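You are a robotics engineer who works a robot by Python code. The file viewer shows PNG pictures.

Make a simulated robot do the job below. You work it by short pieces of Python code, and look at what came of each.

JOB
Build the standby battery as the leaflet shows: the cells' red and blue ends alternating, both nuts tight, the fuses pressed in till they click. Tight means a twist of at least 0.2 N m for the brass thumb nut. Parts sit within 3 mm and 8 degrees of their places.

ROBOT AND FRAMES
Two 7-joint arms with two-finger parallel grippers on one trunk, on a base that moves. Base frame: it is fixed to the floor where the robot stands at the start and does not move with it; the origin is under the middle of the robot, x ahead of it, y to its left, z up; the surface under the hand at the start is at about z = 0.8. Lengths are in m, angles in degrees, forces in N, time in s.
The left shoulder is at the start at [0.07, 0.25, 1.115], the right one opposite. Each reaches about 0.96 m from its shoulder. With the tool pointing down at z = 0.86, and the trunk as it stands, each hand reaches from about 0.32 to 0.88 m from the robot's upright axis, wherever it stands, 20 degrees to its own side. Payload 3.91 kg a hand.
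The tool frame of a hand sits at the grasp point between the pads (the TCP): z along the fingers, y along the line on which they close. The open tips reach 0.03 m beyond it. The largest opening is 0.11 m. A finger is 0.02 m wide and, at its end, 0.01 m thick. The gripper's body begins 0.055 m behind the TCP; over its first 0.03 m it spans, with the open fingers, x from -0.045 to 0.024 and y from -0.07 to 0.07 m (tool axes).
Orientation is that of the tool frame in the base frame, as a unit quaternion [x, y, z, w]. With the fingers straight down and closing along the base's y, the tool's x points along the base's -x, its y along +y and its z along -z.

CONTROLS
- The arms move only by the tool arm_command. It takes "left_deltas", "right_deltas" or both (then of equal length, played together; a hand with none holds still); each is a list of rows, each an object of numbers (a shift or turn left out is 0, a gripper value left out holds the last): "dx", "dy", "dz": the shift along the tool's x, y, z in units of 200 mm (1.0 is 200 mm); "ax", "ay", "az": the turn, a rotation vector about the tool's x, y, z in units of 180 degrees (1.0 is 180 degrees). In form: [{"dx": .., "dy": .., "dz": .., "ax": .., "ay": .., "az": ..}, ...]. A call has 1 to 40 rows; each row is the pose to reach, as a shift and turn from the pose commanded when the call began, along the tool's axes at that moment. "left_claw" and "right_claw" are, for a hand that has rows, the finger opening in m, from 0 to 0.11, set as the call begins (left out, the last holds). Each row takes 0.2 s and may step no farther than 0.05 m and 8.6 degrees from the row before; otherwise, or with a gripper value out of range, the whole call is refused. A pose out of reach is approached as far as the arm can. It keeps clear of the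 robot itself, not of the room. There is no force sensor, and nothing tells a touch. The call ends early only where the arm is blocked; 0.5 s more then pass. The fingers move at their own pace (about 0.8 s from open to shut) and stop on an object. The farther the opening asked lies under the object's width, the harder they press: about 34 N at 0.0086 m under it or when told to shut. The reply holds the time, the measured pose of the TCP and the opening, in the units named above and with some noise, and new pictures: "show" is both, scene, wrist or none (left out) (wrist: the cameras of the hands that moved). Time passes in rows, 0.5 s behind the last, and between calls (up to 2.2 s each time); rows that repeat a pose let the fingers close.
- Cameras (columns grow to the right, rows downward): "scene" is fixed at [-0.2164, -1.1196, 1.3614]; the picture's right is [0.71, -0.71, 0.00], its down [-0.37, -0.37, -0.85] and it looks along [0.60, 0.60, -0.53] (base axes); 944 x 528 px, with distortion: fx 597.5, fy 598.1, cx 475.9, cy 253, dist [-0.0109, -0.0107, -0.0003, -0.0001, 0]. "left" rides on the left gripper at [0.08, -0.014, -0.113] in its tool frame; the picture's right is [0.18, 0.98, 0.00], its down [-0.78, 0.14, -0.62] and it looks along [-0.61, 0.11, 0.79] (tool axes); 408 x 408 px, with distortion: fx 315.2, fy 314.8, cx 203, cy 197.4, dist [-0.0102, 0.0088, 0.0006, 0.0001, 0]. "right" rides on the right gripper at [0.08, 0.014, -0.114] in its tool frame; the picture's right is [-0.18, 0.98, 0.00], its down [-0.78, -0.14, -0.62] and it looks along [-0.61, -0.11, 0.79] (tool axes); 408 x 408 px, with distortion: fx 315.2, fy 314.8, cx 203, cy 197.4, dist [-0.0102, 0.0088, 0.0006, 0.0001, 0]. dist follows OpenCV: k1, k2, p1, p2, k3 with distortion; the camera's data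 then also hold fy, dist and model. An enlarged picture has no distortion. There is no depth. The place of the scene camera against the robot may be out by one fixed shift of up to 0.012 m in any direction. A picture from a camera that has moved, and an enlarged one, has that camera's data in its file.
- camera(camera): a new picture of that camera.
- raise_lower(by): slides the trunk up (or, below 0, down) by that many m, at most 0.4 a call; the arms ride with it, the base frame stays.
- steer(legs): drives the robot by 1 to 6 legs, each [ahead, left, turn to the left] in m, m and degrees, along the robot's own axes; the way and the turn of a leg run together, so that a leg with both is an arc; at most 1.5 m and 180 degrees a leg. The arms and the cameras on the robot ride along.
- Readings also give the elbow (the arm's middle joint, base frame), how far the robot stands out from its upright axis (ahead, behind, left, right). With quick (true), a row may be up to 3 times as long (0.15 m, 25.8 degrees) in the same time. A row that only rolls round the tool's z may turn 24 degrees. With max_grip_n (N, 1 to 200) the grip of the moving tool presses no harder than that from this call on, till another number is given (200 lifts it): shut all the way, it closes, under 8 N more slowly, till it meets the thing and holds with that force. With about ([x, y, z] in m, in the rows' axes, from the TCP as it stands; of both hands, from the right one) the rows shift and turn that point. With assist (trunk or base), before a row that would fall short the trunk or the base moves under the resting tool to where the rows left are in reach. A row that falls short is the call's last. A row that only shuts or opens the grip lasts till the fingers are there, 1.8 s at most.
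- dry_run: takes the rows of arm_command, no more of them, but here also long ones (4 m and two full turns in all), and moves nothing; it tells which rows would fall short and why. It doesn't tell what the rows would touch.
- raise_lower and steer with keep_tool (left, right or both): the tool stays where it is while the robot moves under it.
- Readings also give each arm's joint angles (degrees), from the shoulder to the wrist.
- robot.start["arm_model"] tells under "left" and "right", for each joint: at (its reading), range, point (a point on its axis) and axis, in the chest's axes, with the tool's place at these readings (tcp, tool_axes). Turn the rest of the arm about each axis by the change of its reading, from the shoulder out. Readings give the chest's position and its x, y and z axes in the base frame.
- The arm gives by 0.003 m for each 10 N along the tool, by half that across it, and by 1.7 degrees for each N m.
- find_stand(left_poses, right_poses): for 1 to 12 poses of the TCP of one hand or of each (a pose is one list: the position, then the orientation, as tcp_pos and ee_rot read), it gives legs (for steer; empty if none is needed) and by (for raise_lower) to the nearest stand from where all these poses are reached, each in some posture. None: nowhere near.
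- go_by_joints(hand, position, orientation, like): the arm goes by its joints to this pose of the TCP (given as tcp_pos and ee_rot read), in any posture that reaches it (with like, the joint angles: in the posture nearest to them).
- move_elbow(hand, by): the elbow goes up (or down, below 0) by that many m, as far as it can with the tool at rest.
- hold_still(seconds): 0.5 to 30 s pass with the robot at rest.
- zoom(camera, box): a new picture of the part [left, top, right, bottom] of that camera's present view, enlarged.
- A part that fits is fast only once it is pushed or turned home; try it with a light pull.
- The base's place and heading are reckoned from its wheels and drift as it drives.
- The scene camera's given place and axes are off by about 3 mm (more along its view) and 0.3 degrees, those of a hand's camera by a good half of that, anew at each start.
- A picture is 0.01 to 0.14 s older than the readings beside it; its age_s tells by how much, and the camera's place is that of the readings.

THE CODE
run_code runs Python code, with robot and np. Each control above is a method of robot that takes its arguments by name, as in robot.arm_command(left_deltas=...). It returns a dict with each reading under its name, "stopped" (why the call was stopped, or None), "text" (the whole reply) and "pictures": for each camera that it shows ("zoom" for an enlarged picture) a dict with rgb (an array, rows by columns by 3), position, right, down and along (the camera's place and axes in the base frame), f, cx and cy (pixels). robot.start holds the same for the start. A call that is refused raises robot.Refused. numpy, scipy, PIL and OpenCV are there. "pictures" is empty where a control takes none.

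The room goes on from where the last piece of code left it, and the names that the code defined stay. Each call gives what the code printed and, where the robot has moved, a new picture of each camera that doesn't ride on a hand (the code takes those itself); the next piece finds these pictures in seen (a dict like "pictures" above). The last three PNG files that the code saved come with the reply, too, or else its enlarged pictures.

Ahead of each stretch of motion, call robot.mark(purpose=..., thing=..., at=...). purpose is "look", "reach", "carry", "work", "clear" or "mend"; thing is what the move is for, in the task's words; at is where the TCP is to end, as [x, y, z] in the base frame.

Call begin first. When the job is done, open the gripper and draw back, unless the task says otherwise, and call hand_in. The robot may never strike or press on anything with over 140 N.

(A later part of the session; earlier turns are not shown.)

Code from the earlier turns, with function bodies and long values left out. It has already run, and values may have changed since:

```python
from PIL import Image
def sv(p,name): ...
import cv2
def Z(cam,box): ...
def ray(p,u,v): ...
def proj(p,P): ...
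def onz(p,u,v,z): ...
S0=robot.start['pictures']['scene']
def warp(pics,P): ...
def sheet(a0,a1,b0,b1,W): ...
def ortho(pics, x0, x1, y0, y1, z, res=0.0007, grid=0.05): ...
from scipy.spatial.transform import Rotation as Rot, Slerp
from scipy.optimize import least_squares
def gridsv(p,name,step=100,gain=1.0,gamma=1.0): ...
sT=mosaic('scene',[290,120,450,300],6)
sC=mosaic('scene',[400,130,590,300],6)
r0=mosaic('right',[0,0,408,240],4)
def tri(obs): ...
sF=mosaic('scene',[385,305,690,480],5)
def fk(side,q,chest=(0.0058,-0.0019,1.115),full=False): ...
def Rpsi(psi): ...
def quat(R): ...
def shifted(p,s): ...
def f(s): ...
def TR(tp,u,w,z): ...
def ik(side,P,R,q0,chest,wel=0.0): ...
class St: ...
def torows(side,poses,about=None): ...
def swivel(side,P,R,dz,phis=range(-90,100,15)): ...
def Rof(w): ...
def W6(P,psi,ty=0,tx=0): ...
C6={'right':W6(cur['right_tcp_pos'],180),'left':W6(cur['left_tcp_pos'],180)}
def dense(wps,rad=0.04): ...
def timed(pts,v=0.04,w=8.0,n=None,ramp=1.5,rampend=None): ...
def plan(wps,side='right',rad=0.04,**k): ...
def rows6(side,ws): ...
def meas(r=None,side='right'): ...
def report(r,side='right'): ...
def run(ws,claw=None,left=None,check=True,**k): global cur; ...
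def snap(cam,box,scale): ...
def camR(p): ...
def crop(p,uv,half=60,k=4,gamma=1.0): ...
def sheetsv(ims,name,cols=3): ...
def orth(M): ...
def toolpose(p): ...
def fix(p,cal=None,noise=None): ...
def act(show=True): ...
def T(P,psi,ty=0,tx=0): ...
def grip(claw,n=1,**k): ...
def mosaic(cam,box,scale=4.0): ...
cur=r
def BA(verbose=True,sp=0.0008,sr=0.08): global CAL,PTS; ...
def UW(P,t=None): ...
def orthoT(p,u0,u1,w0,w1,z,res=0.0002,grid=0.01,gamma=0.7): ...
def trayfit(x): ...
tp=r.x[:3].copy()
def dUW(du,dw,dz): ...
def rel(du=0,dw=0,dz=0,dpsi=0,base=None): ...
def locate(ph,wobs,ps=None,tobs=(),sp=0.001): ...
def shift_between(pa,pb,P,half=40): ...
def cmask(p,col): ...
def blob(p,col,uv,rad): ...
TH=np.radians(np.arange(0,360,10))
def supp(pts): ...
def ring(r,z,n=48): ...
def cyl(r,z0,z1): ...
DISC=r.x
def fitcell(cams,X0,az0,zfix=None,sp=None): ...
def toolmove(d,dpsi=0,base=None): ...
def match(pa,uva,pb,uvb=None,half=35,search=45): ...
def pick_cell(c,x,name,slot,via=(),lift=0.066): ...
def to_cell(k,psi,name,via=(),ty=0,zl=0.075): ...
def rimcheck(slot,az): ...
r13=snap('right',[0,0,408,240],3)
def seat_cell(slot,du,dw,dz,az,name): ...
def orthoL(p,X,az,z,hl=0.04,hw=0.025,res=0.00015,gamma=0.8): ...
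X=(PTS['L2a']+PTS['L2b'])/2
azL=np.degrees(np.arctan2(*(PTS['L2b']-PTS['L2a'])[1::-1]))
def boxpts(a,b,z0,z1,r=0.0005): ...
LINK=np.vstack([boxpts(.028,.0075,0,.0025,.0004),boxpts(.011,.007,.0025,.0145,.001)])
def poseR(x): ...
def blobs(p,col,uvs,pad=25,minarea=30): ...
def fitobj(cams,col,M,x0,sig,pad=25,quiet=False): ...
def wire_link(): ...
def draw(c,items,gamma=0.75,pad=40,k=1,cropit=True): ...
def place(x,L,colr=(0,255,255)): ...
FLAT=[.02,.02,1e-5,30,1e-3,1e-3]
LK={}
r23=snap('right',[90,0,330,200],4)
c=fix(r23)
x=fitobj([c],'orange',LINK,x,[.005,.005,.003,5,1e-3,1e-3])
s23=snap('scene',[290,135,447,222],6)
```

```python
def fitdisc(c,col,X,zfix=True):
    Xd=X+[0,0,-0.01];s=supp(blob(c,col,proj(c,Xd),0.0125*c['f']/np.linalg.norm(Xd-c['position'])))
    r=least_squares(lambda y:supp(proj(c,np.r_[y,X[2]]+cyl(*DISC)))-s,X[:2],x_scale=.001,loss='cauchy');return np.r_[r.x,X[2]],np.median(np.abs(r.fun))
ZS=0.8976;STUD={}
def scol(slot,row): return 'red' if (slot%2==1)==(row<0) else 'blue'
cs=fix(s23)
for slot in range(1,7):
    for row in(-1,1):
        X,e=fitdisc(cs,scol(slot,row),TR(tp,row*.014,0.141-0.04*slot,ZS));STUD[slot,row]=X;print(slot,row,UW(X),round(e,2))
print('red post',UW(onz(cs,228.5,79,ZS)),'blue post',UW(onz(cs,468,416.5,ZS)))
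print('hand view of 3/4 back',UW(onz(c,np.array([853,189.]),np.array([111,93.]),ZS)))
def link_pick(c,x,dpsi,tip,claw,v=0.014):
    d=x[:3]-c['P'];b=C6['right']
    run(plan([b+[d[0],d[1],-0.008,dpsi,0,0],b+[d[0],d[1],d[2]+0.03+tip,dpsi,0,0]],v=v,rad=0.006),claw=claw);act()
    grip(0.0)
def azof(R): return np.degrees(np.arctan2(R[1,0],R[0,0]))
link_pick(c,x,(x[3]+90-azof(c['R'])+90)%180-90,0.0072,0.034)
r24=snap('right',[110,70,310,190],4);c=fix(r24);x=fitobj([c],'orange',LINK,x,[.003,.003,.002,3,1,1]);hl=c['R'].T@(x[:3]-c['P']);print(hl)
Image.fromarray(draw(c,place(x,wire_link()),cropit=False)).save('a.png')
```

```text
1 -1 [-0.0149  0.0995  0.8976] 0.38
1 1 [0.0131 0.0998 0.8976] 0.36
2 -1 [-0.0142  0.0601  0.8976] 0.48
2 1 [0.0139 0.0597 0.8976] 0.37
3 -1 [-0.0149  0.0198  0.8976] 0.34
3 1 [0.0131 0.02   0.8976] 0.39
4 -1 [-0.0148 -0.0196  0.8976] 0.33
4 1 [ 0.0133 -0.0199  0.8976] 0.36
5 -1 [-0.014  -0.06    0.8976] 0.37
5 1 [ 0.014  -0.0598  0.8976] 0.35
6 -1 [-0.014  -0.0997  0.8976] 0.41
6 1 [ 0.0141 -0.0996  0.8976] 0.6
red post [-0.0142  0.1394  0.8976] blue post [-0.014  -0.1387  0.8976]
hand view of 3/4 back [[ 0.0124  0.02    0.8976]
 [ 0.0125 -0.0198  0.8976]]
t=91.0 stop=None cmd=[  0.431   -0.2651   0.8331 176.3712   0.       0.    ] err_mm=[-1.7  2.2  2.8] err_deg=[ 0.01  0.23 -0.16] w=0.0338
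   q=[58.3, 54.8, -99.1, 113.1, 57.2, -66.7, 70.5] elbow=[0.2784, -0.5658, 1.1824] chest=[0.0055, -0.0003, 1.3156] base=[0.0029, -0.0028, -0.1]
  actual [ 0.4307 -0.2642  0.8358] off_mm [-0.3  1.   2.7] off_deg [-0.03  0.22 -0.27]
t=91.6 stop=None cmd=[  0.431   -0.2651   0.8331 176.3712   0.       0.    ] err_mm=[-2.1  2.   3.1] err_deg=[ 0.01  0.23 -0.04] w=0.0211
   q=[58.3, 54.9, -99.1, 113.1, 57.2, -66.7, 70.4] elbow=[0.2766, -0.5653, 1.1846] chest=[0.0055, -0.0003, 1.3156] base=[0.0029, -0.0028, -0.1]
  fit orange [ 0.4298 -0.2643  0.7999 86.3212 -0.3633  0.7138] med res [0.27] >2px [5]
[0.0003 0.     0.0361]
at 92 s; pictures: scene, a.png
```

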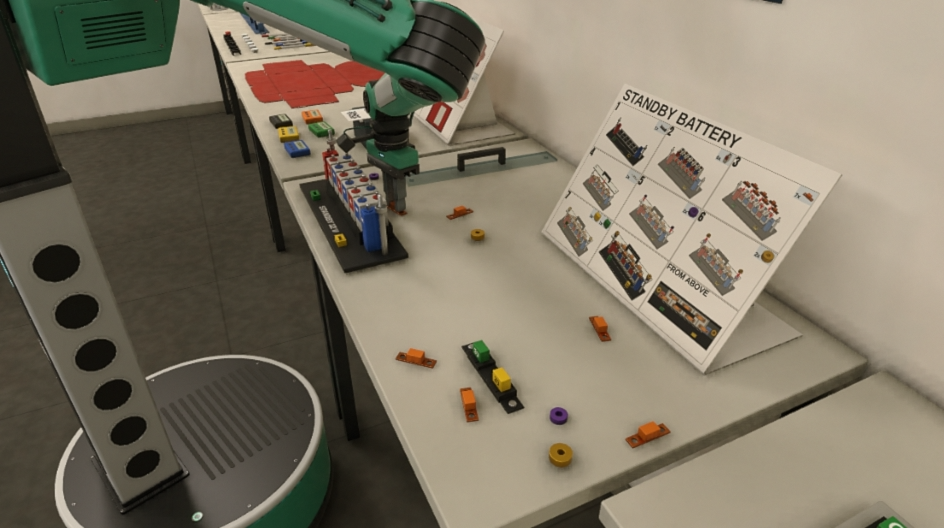

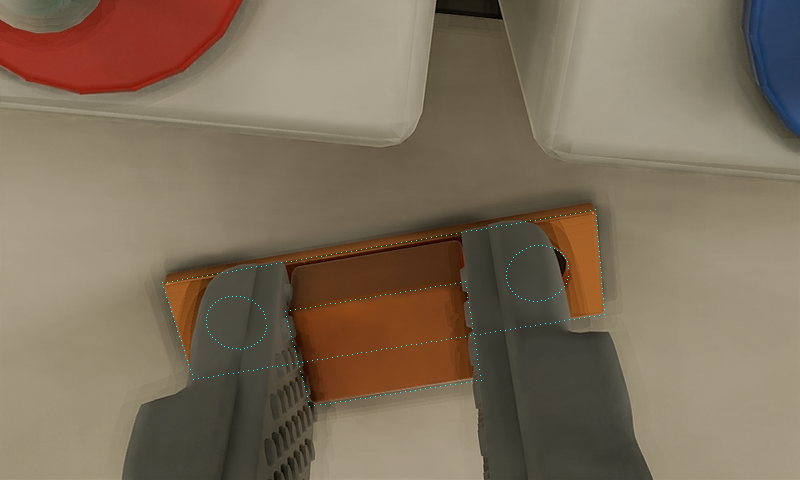

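```python
_cm=cmask
def cmask(p,col):
    if col=='orange':
        im=cv2.GaussianBlur(p['rgb'],(0,0),0.7).astype(np.float32)+4;R,G,B=im[...,0],im[...,1],im[...,2]
        return np.minimum(np.minimum((R-B)/R-0.55,0.7-G/R),((G-B)/R-0.13)*2)
    if col=='red':
        im=cv2.GaussianBlur(p['rgb'],(0,0),0.7).astype(np.float32)+4;R,G,B=im[...,0],im[...,1],im[...,2]
        return np.minimum((R-np.maximum(G,B))/R-0.33,(0.16-(G-B)/R)*3)
    return _cm(p,col)
STUD[0,-1]=TR(tp,-0.0142,0.1396,ZS);STUD[7,-1]=TR(tp,-0.014,-0.1392,ZS)
def inhand(c,x): return c['R'].T@(x[:3]-c['P']),c['R'].T@poseR(x)
def toworld(c,H):
    return np.r_[c['P']+c['R']@H[0],Rot.from_matrix(c['R']@H[1]).as_euler('ZYX',degrees=True)]
def locate_discs(p,keys,s=None,H=None,extra=()):
    c=fix(p,noise=np.zeros(6));S=[]
    for k in keys:
        Xd=STUD[k]+[0,0,-0.01];S.append((k,supp(blob(p,scol(*k),proj(c,Xd),0.0135*c['f']/np.linalg.norm(Xd-c['position'])))))
    if s is not None:
        cs=fix(s);x=toworld(c,H);ss=supp(blobs(cs,'orange',proj(cs,x[:3]+LINK@poseR(x).T),12,10))
    def f(n):
        c=fix(p,noise=n);o=[supp(proj(c,STUD[k]+cyl(*DISC)))-s_ for k,s_ in S]
        if s is not None: x=toworld(c,H);o.append(supp(proj(cs,x[:3]+LINK@poseR(x).T))-ss)
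        return np.concatenate(o) if o else np.zeros(0)
    n=np.zeros(6)
    for sc in(6,2,1):
        def g(n):
            e=f(n);ex=[(proj(fix(p,noise=n),X)-uv) for X,uv in extra]
            return np.concatenate([np.sign(e)*sc*np.sqrt(np.log1p((e/sc)**2))/2,n[:3]/0.001,n[3:]/np.radians(0.08)]+ex)
        n=least_squares(g,n,x_scale=.001).x
    e=f(n).reshape(-1,len(TH));p['noise']=n;c=fix(p)
    print('  noise',np.round(n[:3]*1000,1),'off',np.round((c['P']-p['c6'][:3])*1000,1),'med',np.round(np.median(np.abs(e),1),1),'>2',(np.abs(e)>2).sum(1));return c
def wire_studs(keys): return [(STUD[k]+ring(r_,z_),(0,255,0)) for k in keys for r_,z_ in((0.0018,0),(DISC[0],DISC[2]))]
def link_err(c,H,ka,kb):
    x=toworld(c,H);mid=(STUD[ka]+STUD[kb])/2;d=STUD[ka]-STUD[kb];az=np.degrees(np.arctan2(d[1],d[0]))
    e=UW(mid)-UW(x[:3]);dp=(az-x[3]+90)%180-90;print('  need du,dw,dz(mm)',np.round(e*1000,2),'dpsi',round(dp,2),'pitch/roll',x[4:]);return x,e,dp
H=inhand(c,x)
ka,kb=(0,-1),(1,-1);mid=(STUD[ka]+STUD[kb])/2
robot.mark(purpose='carry',thing='first link',at=[mid[0],mid[1],0.928])
OFF=np.array([-0.002,0.0012,0.0028]);ps=tp[2]+180
run(plan([rel(0,0,0.132),T([mid[0],mid[1],0.968],ps),T([mid[0],mid[1],ZS+0.004+H[0][2]],ps)],rad=[0.035,0.015],rampend=2.5));act()
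r25=snap('right',[10,60,320,220],4);s25=snap('scene',[290,115,447,202],6)
c=locate_discs(r25,[(2,-1),(2,1)],s25,H);x,e,dp=link_err(c,H,ka,kb)
sheetsv([draw(c,place(x,wire_link())+wire_studs([ka,kb,(2,-1),(2,1),(1,1)]),cropit=False)],'a.png',1)
sheetsv([draw(fix(s25),place(x,wire_link())+wire_studs([ka,kb]),k=3,pad=40)],'b.png',1)
```

```text
t=94.5 stop=None cmd=[  0.384   -0.1235   0.9349 160.2781   0.       0.    ] err_mm=[0.  1.8 4.3] err_deg=[-0.02 -0.11  0.27] w=0.0211
   q=[64.5, 39.6, -95.6, 126.8, 60.7, -84.8, 109.0] elbow=[0.3587, -0.4888, 1.1745] chest=[0.0051, -0.0, 1.3127] base=[0.0029, -0.0028, -0.1]
  actual [ 0.3851 -0.121   0.9399] off_mm [1.1 2.5 5. ] off_deg [ 0.03 -0.03  0.07]
  noise [-1.1 -1.8 -0.6] off [0.1 0.7 4.4] med [0.4 0.6 1.8] >2 [ 0  1 13]
  need du,dw,dz(mm) [-1.82 -0.3  -5.61] dpsi -1.24 pitch/roll [-0.4041  0.421 ]
at 95 s; pictures: scene, a.png, b.png
```

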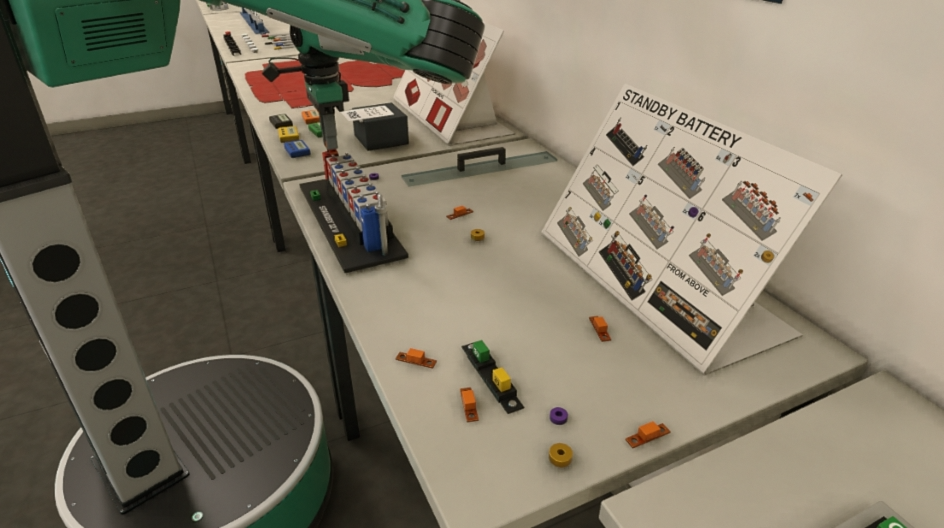

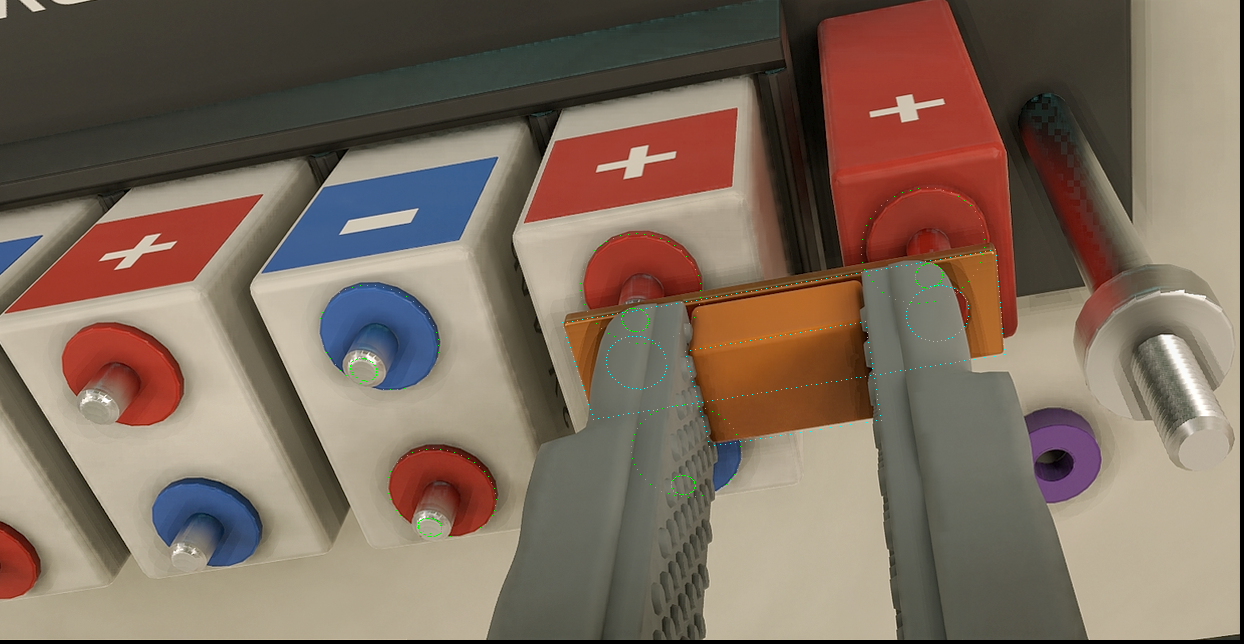

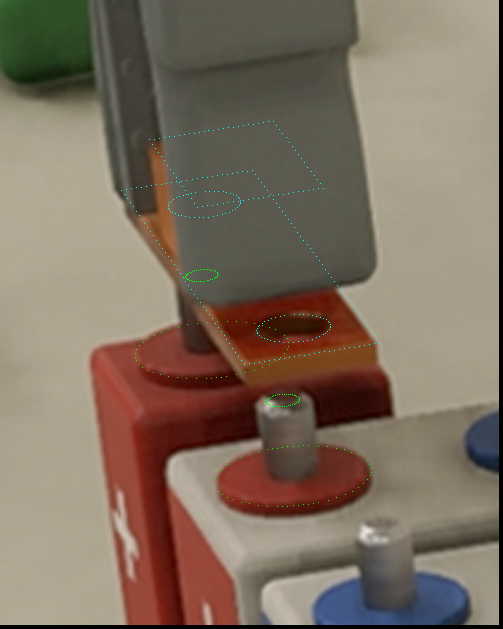

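```python
run(plan([rel(-0.0016,-0.0001,-0.0048,-1.0)],v=0.004));act()
r26=snap('right',[70,90,290,200],4);s26=snap('scene',[290,115,447,202],6)
c=locate_discs(r26,[(2,-1),(2,1)],s26,H);x,e,dp=link_err(c,H,ka,kb)
sheetsv([draw(c,place(x,wire_link())+wire_studs([ka,kb,(2,-1),(2,1),(1,1)]),cropit=False),draw(fix(s26),place(x,wire_link())+wire_studs([ka,kb]),k=3,pad=25)],'a.png',2)
```

```text
t=95.2 stop=None cmd=[  0.3824  -0.1231   0.9301 159.2781   0.       0.    ] err_mm=[-1.3  0.3  4. ] err_deg=[0.   0.   0.21] w=0.0211
   q=[63.7, 39.7, -95.8, 126.8, 59.9, -84.6, 110.1] elbow=[0.3552, -0.4889, 1.1689] chest=[0.0051, -0.0, 1.3127] base=[0.0029, -0.0028, -0.1]
  actual [ 0.3812 -0.1225  0.9337] off_mm [-1.3  0.5  3.6] off_deg [-0.02 -0.07  0.08]
  noise [ 0.7 -1.3  1.5] off [-0.6 -0.7  5.1] med [0.3 0.4 1.3] >2 [ 0  3 12]
  need du,dw,dz(mm) [-0.13  1.44 -1.49] dpsi -0.28 pitch/roll [-0.369   0.3662]
at 95 s; pictures: scene, a.png
```

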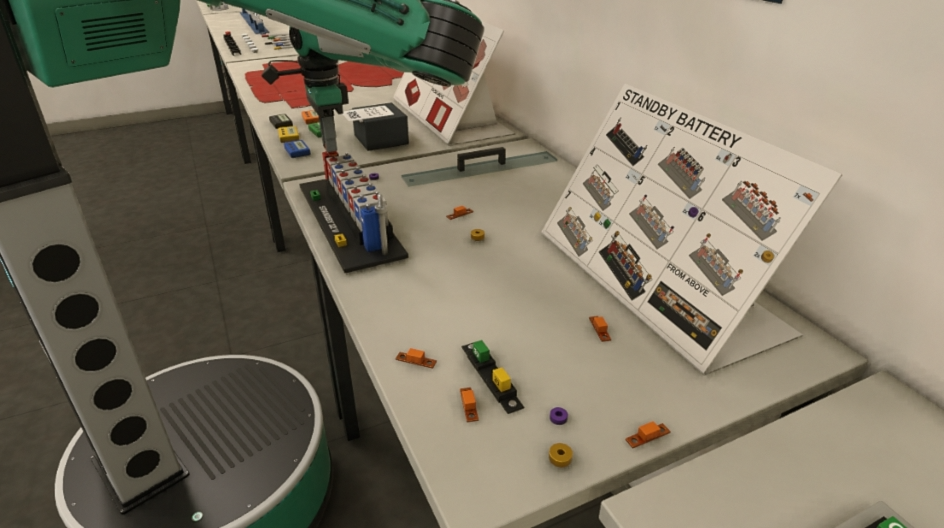

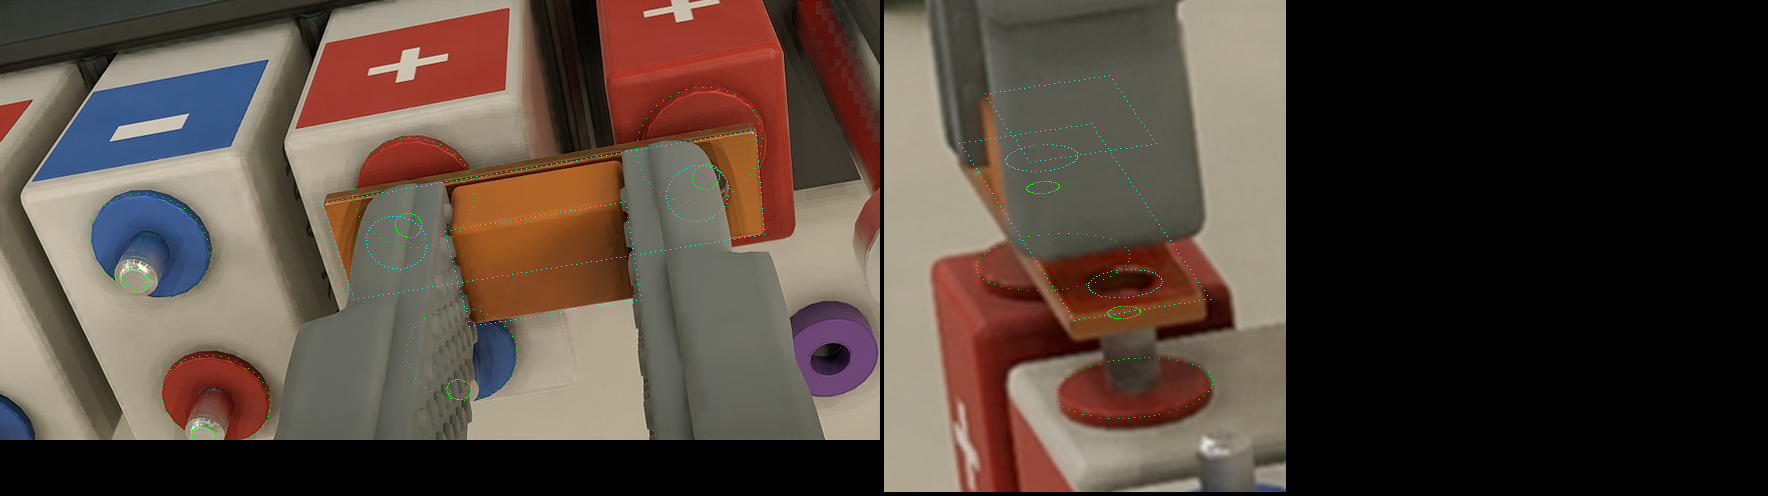

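```python
run([rel(-0.0001,0.0013,-0.0008,-0.2),rel(-0.0001,0.0014,-0.004,-0.2),rel(-0.0001,0.0014,-0.0072,-0.2)]);act()
r27=snap('right',[70,90,290,200],4);s27=snap('scene',[290,115,447,202],6)
c=locate_discs(r27,[(2,-1),(2,1)],s27,H);x,e,dp=link_err(c,H,ka,kb)
sheetsv([draw(c,place(x,wire_link())+wire_studs([ka,kb,(2,-1),(2,1),(1,1)]),cropit=False),draw(fix(s27),place(x,wire_link())+wire_studs([ka,kb]),k=3,pad=25)],'a.png',2)
```

```text
t=96.1 stop=None cmd=[  0.3828  -0.1217   0.9229 159.0781   0.       0.    ] err_mm=[-1.3  0.2  5.4] err_deg=[-0.04 -0.23 -0.06] w=0.0211
   q=[63.1, 39.4, -96.0, 126.2, 59.0, -84.3, 110.5] elbow=[0.356, -0.4881, 1.1682] chest=[0.0049, 0.0001, 1.3128] base=[0.0029, -0.0028, -0.1]
  actual [ 0.381  -0.1207  0.9272] off_mm [-1.9  1.   4.3] off_deg [ 0.02 -0.19 -0.2 ]
  noise [ 0.3 -1.7  0.6] off [-1.5 -0.7  4.9] med [0.4 1.1 2.5] >2 [ 0 14 23]
  need du,dw,dz(mm) [0.78 0.24 5.93] dpsi 0.22 pitch/roll [-0.4533  0.2648]
at 96 s; pictures: scene, a.png
```

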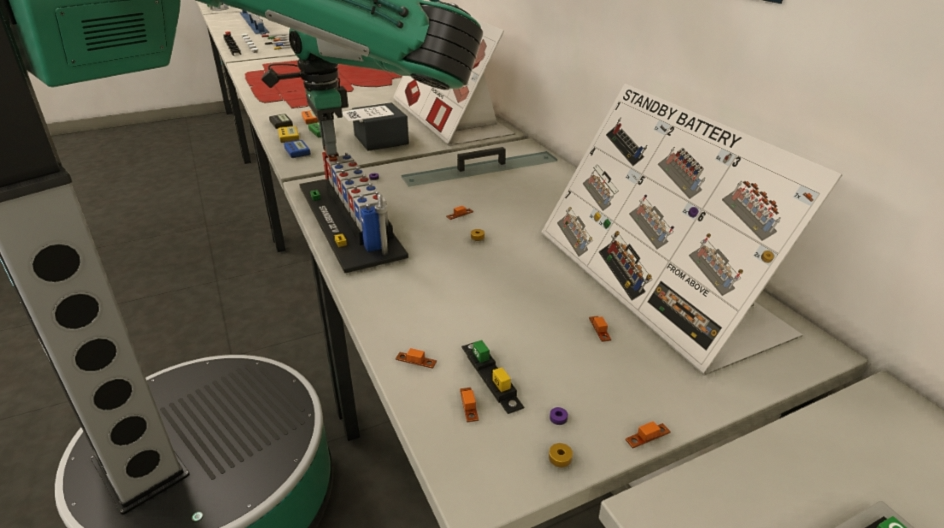

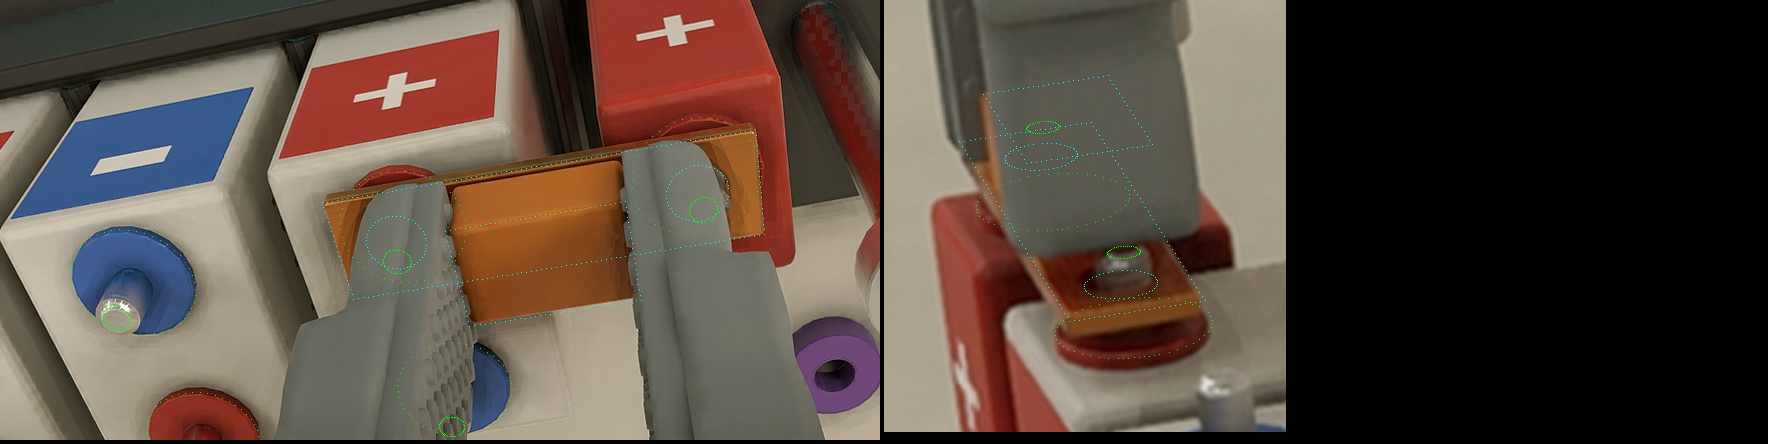

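```python
robot.mark(purpose='clear',thing='first link',at=[mid[0],mid[1],0.96])
run([rel(0,0,0.001)],claw=0.034,check=False)
def Ttip(P,psi,ty=0,tx=0,back=0.0):
    w=W6(P,psi,ty,tx);return T(np.asarray(P)-Rof(w)[:,2]*(0.03+back),psi,ty,tx)
x=LK['L7'];psi=x[3]+90;OFF=np.array([-0.002,0.002,0.002])
g=Ttip([x[0],x[1],0.807],psi,-17);print(g)
robot.mark(purpose='reach',thing='second link',at=list(g[:3]))
ws=plan([rel(0,0,0.04),Ttip([x[0],x[1],0.807],psi,-17,back=0.11),Ttip([x[0],x[1],0.807],psi,-17,back=0.035)],rad=[0.02,0.05],rampend=3)
print(robot.dry_run(right_deltas=rows6('right',list(ws)+[g]))['text'])
run(ws);act()
r28=snap('right',[40,30,380,230],4);c=fix(r28)
x=fitobj([c],'orange',LINK,x,[.005,.005,.003,5,1e-3,1e-3]);print(c['R'].T@(x[:3]-c['P']),c['P'])
Image.fromarray(draw(c,place(x,wire_link()),cropit=False)).save('a.png')
s28=snap('scene',[290,115,447,202],6);gridsv(s28,'b.png',gamma=0.7)
s28b=snap('scene',[500,20,700,220],4);gridsv(s28b,'c.png',gamma=0.8)
```

```text
t=96.9 stop=None cmd=[  0.3828  -0.1217   0.9239 159.0781   0.       0.    ] err_mm=[-1.6  0.3  4.6] err_deg=[ 0.16 -0.38 -0.17] w=0.0337
   q=[63.0, 39.5, -96.0, 126.3, 59.0, -84.3, 110.6] elbow=[0.3535, -0.4881, 1.1677] chest=[0.0051, -0.0, 1.3126] base=[0.0029, -0.0028, -0.1]
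[  0.7657  -0.5161   0.8337 131.8677 -17.       0.    ]
every row is in reach
t=101.5 stop=None cmd=[  0.7589  -0.5084   0.8672 131.8677 -17.       0.    ] err_mm=[-0.5  1.3  1.7] err_deg=[0.06 0.11 0.18] w=0.0338
   q=[67.1, 38.2, -87.6, 43.6, 70.3, -59.4, 60.7] elbow=[0.3693, -0.4824, 1.1857] chest=[0.005, -0.0007, 1.3157] base=[0.0029, -0.0028, -0.1]
  actual [ 0.7589 -0.5074  0.8693] off_mm [-0.   1.   2.1] off_deg [0.11 0.12 0.04]
  fit orange [ 0.7706 -0.519   0.8007 41.6368 -0.     -0.    ] med res [0.43] >2px [5]
[0.0041 0.0011 0.0704] [ 0.7589 -0.5074  0.8693]
at 102 s; pictures: scene, a.png, b.png, c.png
```

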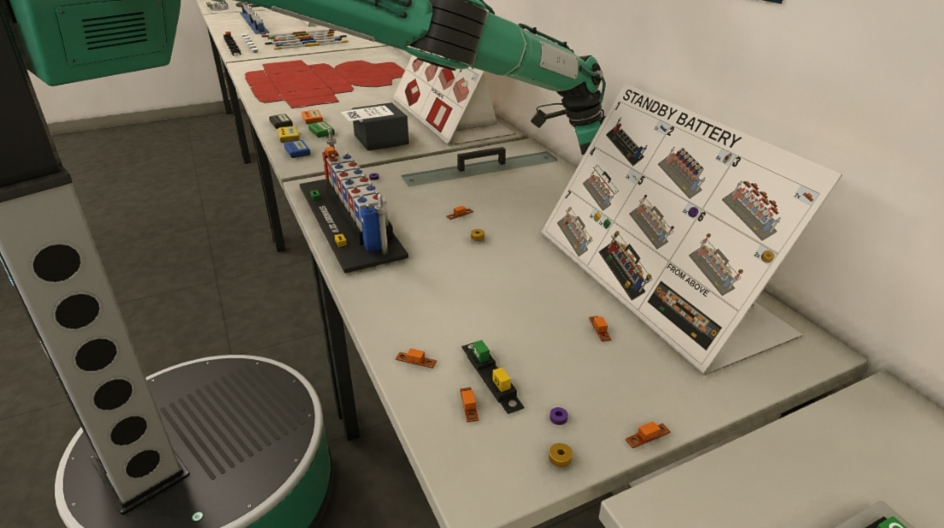

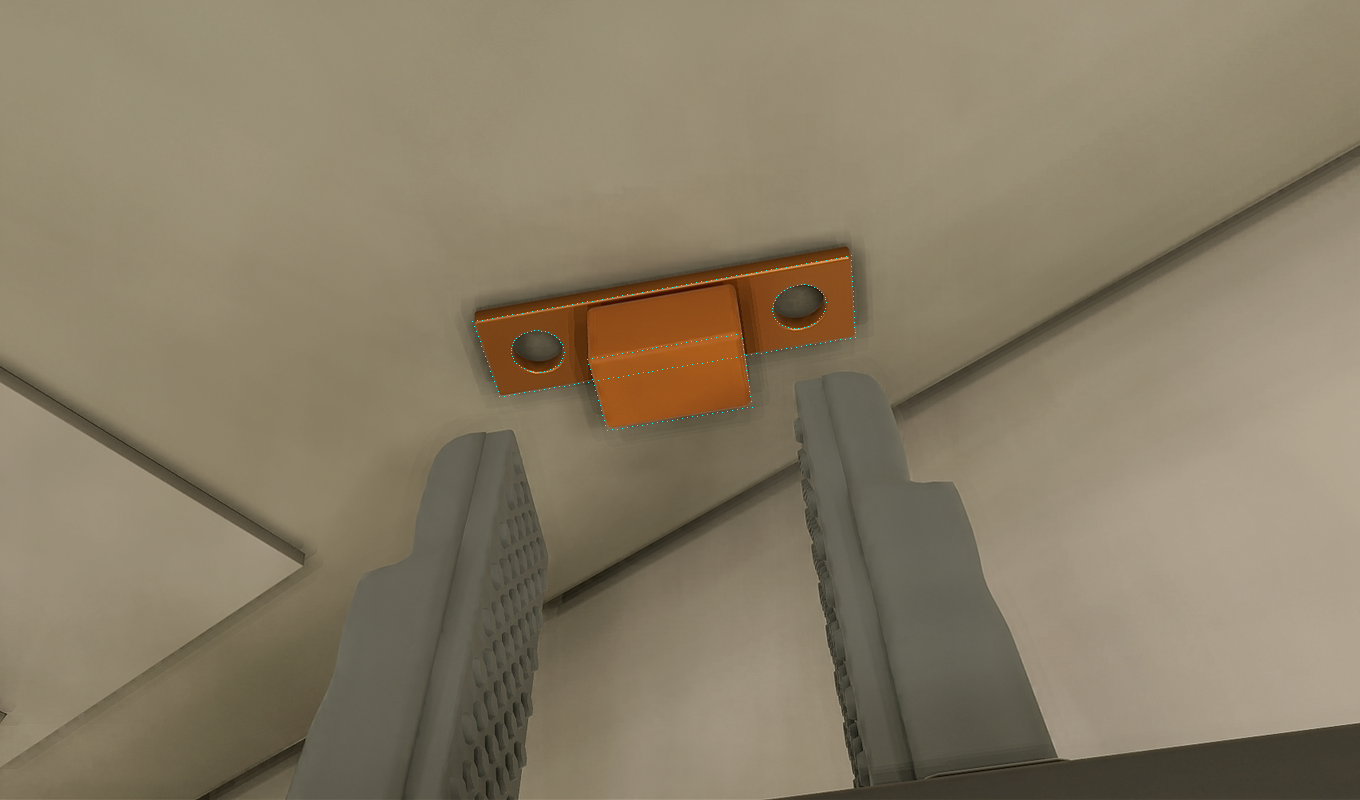

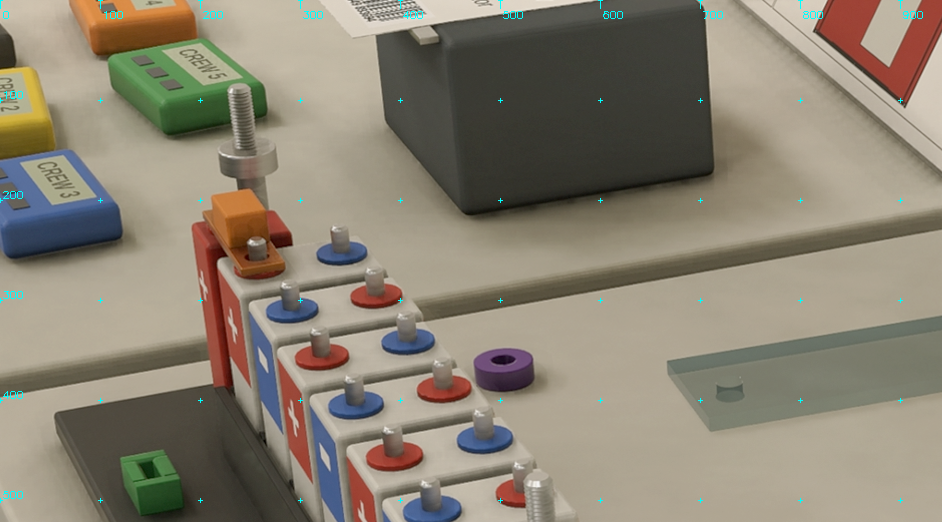

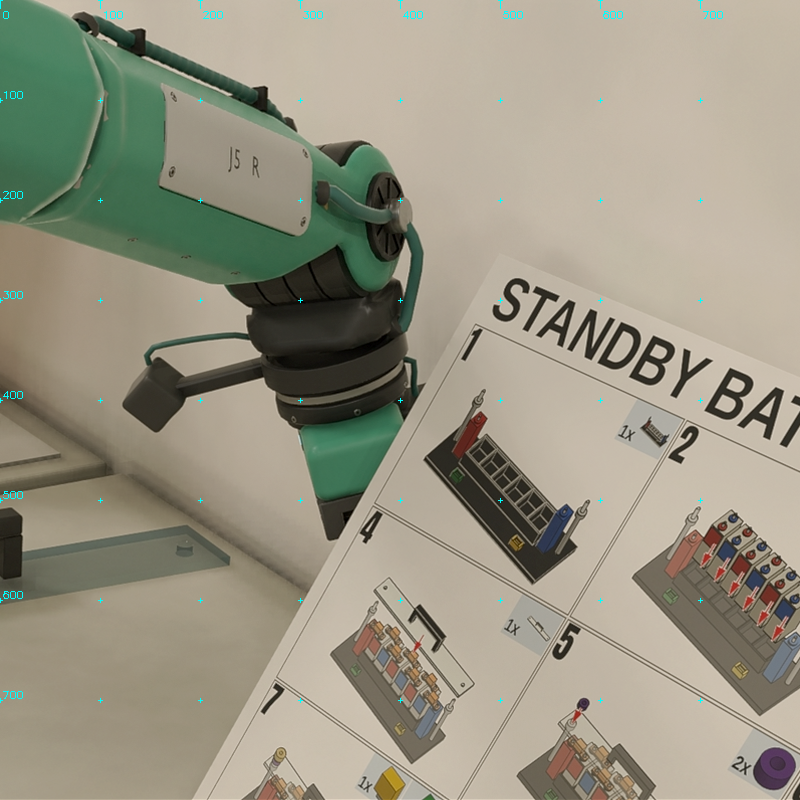

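```python
tgt=x[:3]+[0,0,0.0075]-c['R'][:,2]*0.03;d=tgt-c['P'];b=C6['right'];print(d)
run(plan([b+np.r_[d,-0.2,0,0]],v=0.014));act()
grip(0.0);assert 0.019<cur['right_width']<0.023
r29=snap('right',[110,70,310,190],4);c=fix(r29);x=fitobj([c],'orange',LINK,x,[.003,.003,.002,3,1,1]);H=inhand(c,x);print(H[0],c['P']+c['R'][:,2]*0.03-x[:3])
Image.fromarray(draw(c,place(x,wire_link()),cropit=False)).save('a.png')
```

```text
[ 0.0059 -0.0051 -0.0323]
t=102.8 stop=None cmd=[  0.7648  -0.5135   0.8348 131.6677 -17.       0.    ] err_mm=[-0.5  1.7  1.2] err_deg=[-0.15  0.04 -0.15] w=0.0338
   q=[64.7, 33.2, -86.2, 33.5, 71.3, -56.1, 56.2] elbow=[0.3807, -0.4517, 1.1688] chest=[0.0051, -0.0006, 1.3157] base=[0.0029, -0.0028, -0.1]
  actual [ 0.7652 -0.512   0.8371] off_mm [0.4 1.5 2.3] off_deg [-0.02 -0.08 -0.24]
t=103.3 stop=None cmd=[  0.7648  -0.5135   0.8348 131.6677 -17.       0.    ] err_mm=[-0.8  1.8  1.3] err_deg=[ 0.05 -0.04 -0.02] w=0.0207
   q=[64.7, 33.3, -86.2, 33.6, 71.3, -56.2, 56.2] elbow=[0.3853, -0.4545, 1.169] chest=[0.0051, -0.0006, 1.3157] base=[0.0029, -0.0028, -0.1]
  fit orange [ 0.7709 -0.5185  0.8003 41.6121 -0.621  -0.2613] med res [0.38] >2px [7]
[0.0024 0.0001 0.0379] [-0.0001 -0.      0.0082]
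at 103 s; pictures: scene, a.png
```

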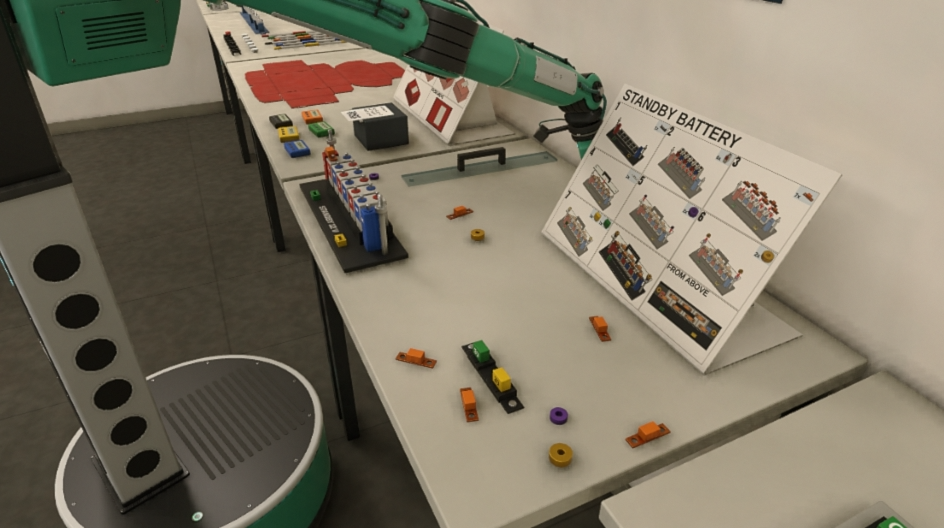

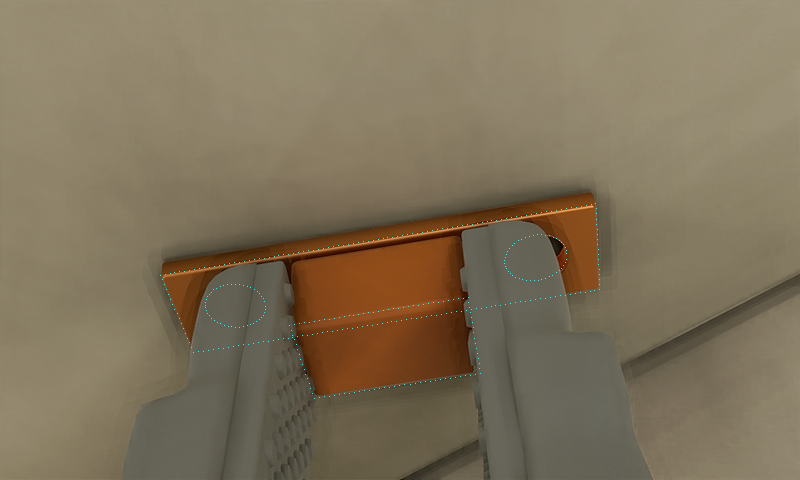

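```python
def Tobj(Pobj,H,psi,ty=0,tx=0):
    return T(np.asarray(Pobj)-Rof(W6([0,0,0],psi,ty,tx))@H[0],psi,ty,tx)
ka,kb=(1,1),(2,1);mid=(STUD[ka]+STUD[kb])/2
OFF=np.array([-0.0015,0.0003,0.0035]);ps=tp[2]+180
g=Tobj(mid+[0,0,0.0035],H,ps,-17)
robot.mark(purpose='carry',thing='second link',at=list(g[:3]+[0,0,-0.008]))
run(plan([toolmove([0,0,-0.07]),Tobj(TR(tp,0.2,0.01,0.925),H,150,-17),Tobj(mid+[0,0,0.034],H,ps,-17),g],rad=[0.04,0.1,0.018],rampend=3));act()
def link_check(keys,H,ka,kb,box=(70,70,330,215),sbox=None,show=()):
    p=snap('right',list(box),4);uv=proj(fix(S0),(STUD[ka]+STUD[kb])/2);s=snap('scene',[uv[0]-78,uv[1]-50,uv[0]+79,uv[1]+37],6)
    c=locate_discs(p,keys,s,H);x,e,dp=link_err(c,H,ka,kb)
    a=draw(c,place(x,wire_link())+wire_studs(list(dict.fromkeys([ka,kb]+list(keys)+list(show)))),cropit=False)
    sheetsv([a,draw(fix(s),place(x,wire_link())+wire_studs([ka,kb]),k=3,pad=25)],'a.png',2)
    im=np.array(Image.open('a.png'));Image.fromarray(im[:,:np.where(im.max((0,2))>0)[0].max()+1]).save('a.png')
    return p,s,c,x,e,dp
r30,s30,c,x,e,dp=link_check([(2,-1),(3,-1),(3,1)],H,ka,kb,box=(50,60,310,205))
```

```text
t=107.2 stop=None cmd=[  0.3881  -0.1666   0.9345 160.2781 -17.       0.    ] err_mm=[-1.8  2.7  3.8] err_deg=[-0.07  0.08  0.02] w=0.0207
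   q=[62.5, 43.6, -99.8, 133.8, 39.8, -91.0, 114.2] elbow=[0.3351, -0.5135, 1.1687] chest=[0.0053, 0.0017, 1.3144] base=[0.0029, -0.0028, -0.1]
  actual [ 0.3858 -0.1619  0.9388] off_mm [-2.3  4.8  4.2] off_deg [-0.06 -0.04 -0.12]
  noise [-0.1 -2.2 -0.1] off [-2.4  2.6  4.1] med [0.5 0.4 0.6 3. ] >2 [ 1  1  1 19]
  need du,dw,dz(mm) [ 1.6  -1.84 -4.15] dpsi 1.02 pitch/roll [-0.5513 -0.3032]
at 107 s; pictures: scene, a.png
```

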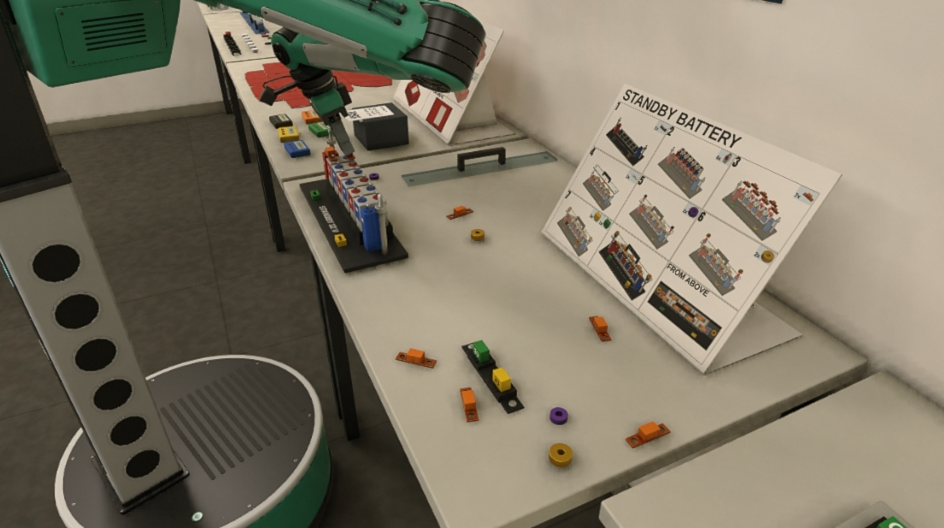

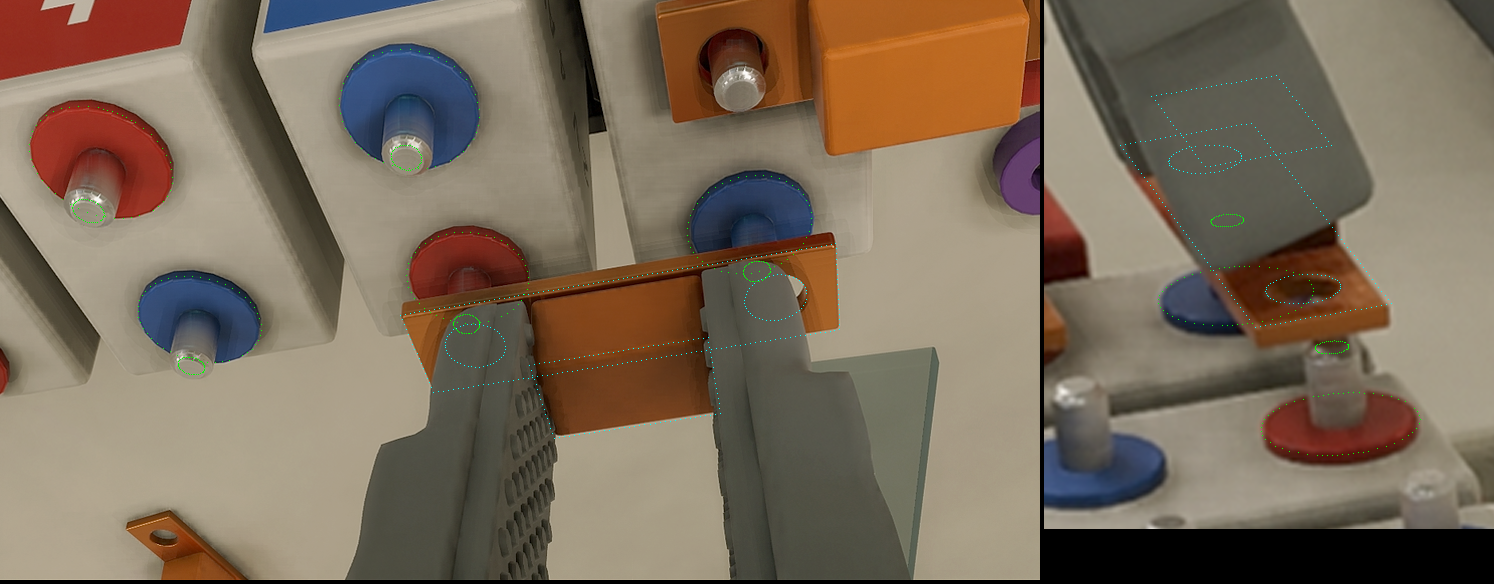

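```python
def thread(e,dp,depth):
    du,dw=e[0],e[1];z=e[2]
    run([rel(du*0.9,dw*0.9,min(0,z+0.0028)*0.5,dp),rel(du,dw,z+0.0012,dp),rel(du,dw,z-0.0015,dp),rel(du,dw,z-0.0045,dp),rel(du,dw,z-depth,dp)]);act()
thread(e,dp,0.007)
r31,s31,c,x,e,dp=link_check([(2,-1),(3,-1),(3,1)],H,ka,kb,box=(30,70,310,215))
```

```text
t=109.1 stop=None cmd=[  0.389   -0.1689   0.9234 161.2962 -17.       0.    ] err_mm=[-1.8  1.5  3.5] err_deg=[ 0.04  0.09 -0.14] w=0.0207
   q=[61.7, 44.3, -100.5, 132.9, 38.4, -89.2, 112.7] elbow=[0.3308, -0.5138, 1.17] chest=[0.0054, 0.0018, 1.3144] base=[0.0029, -0.0028, -0.1]
  actual [ 0.3879 -0.1666  0.9276] off_mm [-1.1  2.3  4.2] off_deg [ 0.08  0.04 -0.07]
  noise [-1.4 -0.7  0.1] off [-2.4  1.6  4.3] med [0.5 0.6 0.6 3.2] >2 [ 1  1  3 25]
  need du,dw,dz(mm) [-0.22  0.73  6.82] dpsi -0.04 pitch/roll [-0.6521 -0.1769]
at 109 s; pictures: scene, a.png
```

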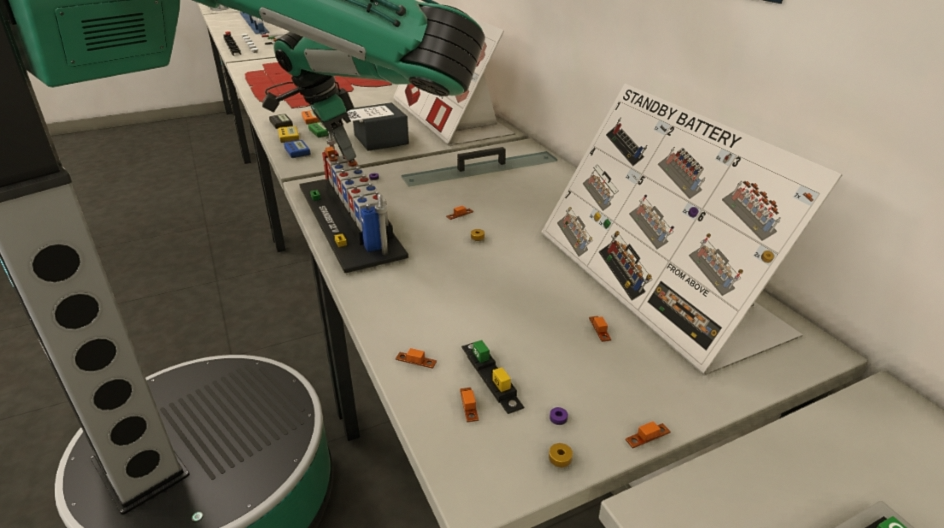

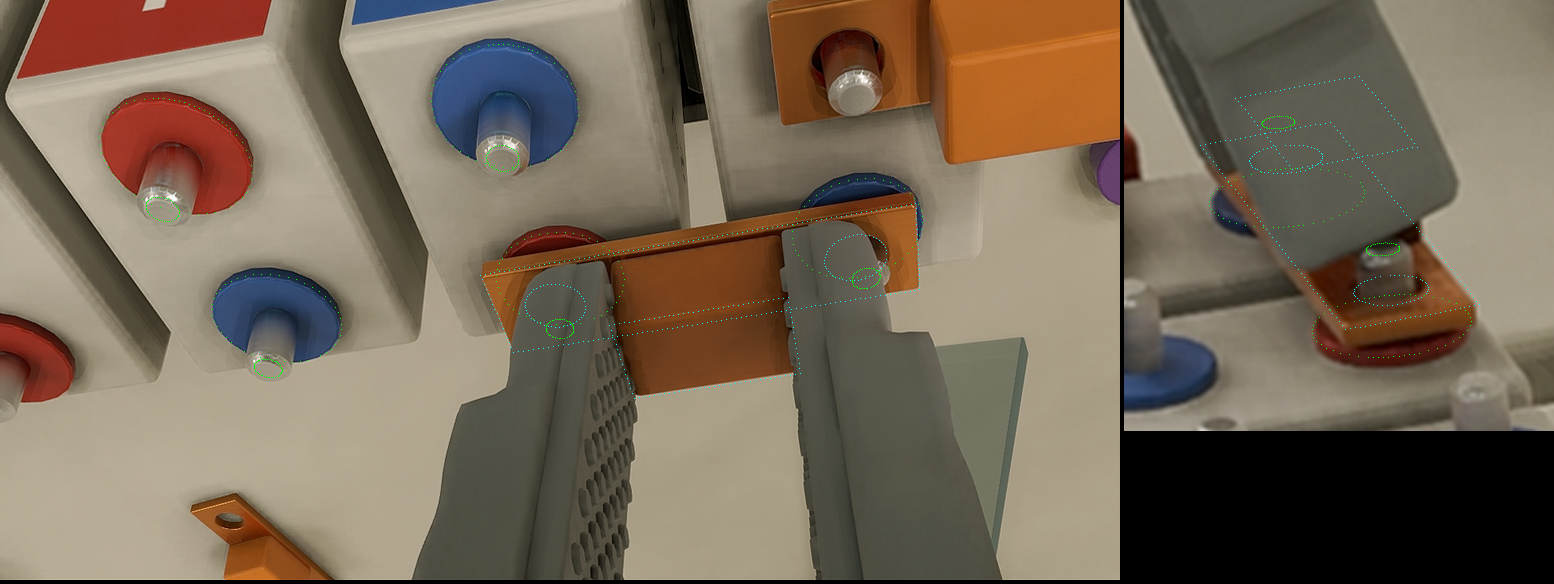

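```python
def to_link(n,psi,name,via=(),zl=0.04):
    x=LK[n];robot.mark(purpose='reach',thing=name,at=[x[0],x[1],0.834])
    run(plan([rel(0,0,zl)]+list(via)+[T([x[0],x[1],0.92],psi),T([x[0],x[1],0.868],psi)],rad=[0.02]+[0.06]*len(via)+[0.035],rampend=2.5));act()
    p=snap('right',[130,20,300,190],4);c=fix(p)
    x=fitobj([c],'orange',LINK,x,[.005,.005,.003,5,1e-3,1e-3]);print(c['R'].T@(x[:3]-c['P']),c['P'])
    s=snap('scene',[290,135,447,222],6)
    sheetsv([draw(c,place(x,wire_link()),pad=60),((s['rgb'][:,100:700]/255.)**0.7*255).astype(np.uint8)],'a.png',2);return p,c,x
robot.mark(purpose='clear',thing='second link',at=[mid[0],mid[1],0.96])
run([rel(0,0,0.0008)],claw=0.032,check=False)
OFF=np.array([-0.002,0.001,0.003])
r32,c,x=to_link('L2',LK['L2'][3]+180,'third link')
```

```text
t=109.7 stop=None cmd=[  0.389   -0.1689   0.9242 161.2962 -17.       0.    ] err_mm=[-1.3  0.4  3.4] err_deg=[ 0.06  0.2  -0.15] w=0.0317
   q=[61.7, 44.5, -100.4, 132.9, 38.5, -89.1, 112.5] elbow=[0.333, -0.5174, 1.1705] chest=[0.0054, 0.0015, 1.3144] base=[0.0029, -0.0028, -0.1]
t=112.8 stop=None cmd=[  0.5085  -0.3692   0.865  171.7032   0.       0.    ] err_mm=[-3.4 -0.7  2.9] err_deg=[ 0.11 -0.01  0.15] w=0.0317
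   q=[65.3, 61.7, -97.8, 102.2, 70.6, -64.0, 54.2] elbow=[0.259, -0.5925, 1.2264] chest=[0.0052, -0.0003, 1.3156] base=[0.0029, -0.0028, -0.1]
  actual [ 0.5049 -0.3686  0.8674] off_mm [-3.6  0.6  2.4] off_deg [ 0.06 -0.09 -0.17]
  fit orange [ 0.5066 -0.3678  0.7996 -9.518   0.      0.    ] med res [0.24] >2px [0]
[-0.0015  0.001   0.0678] [ 0.5049 -0.3686  0.8674]
at 113 s; pictures: scene, a.png
```

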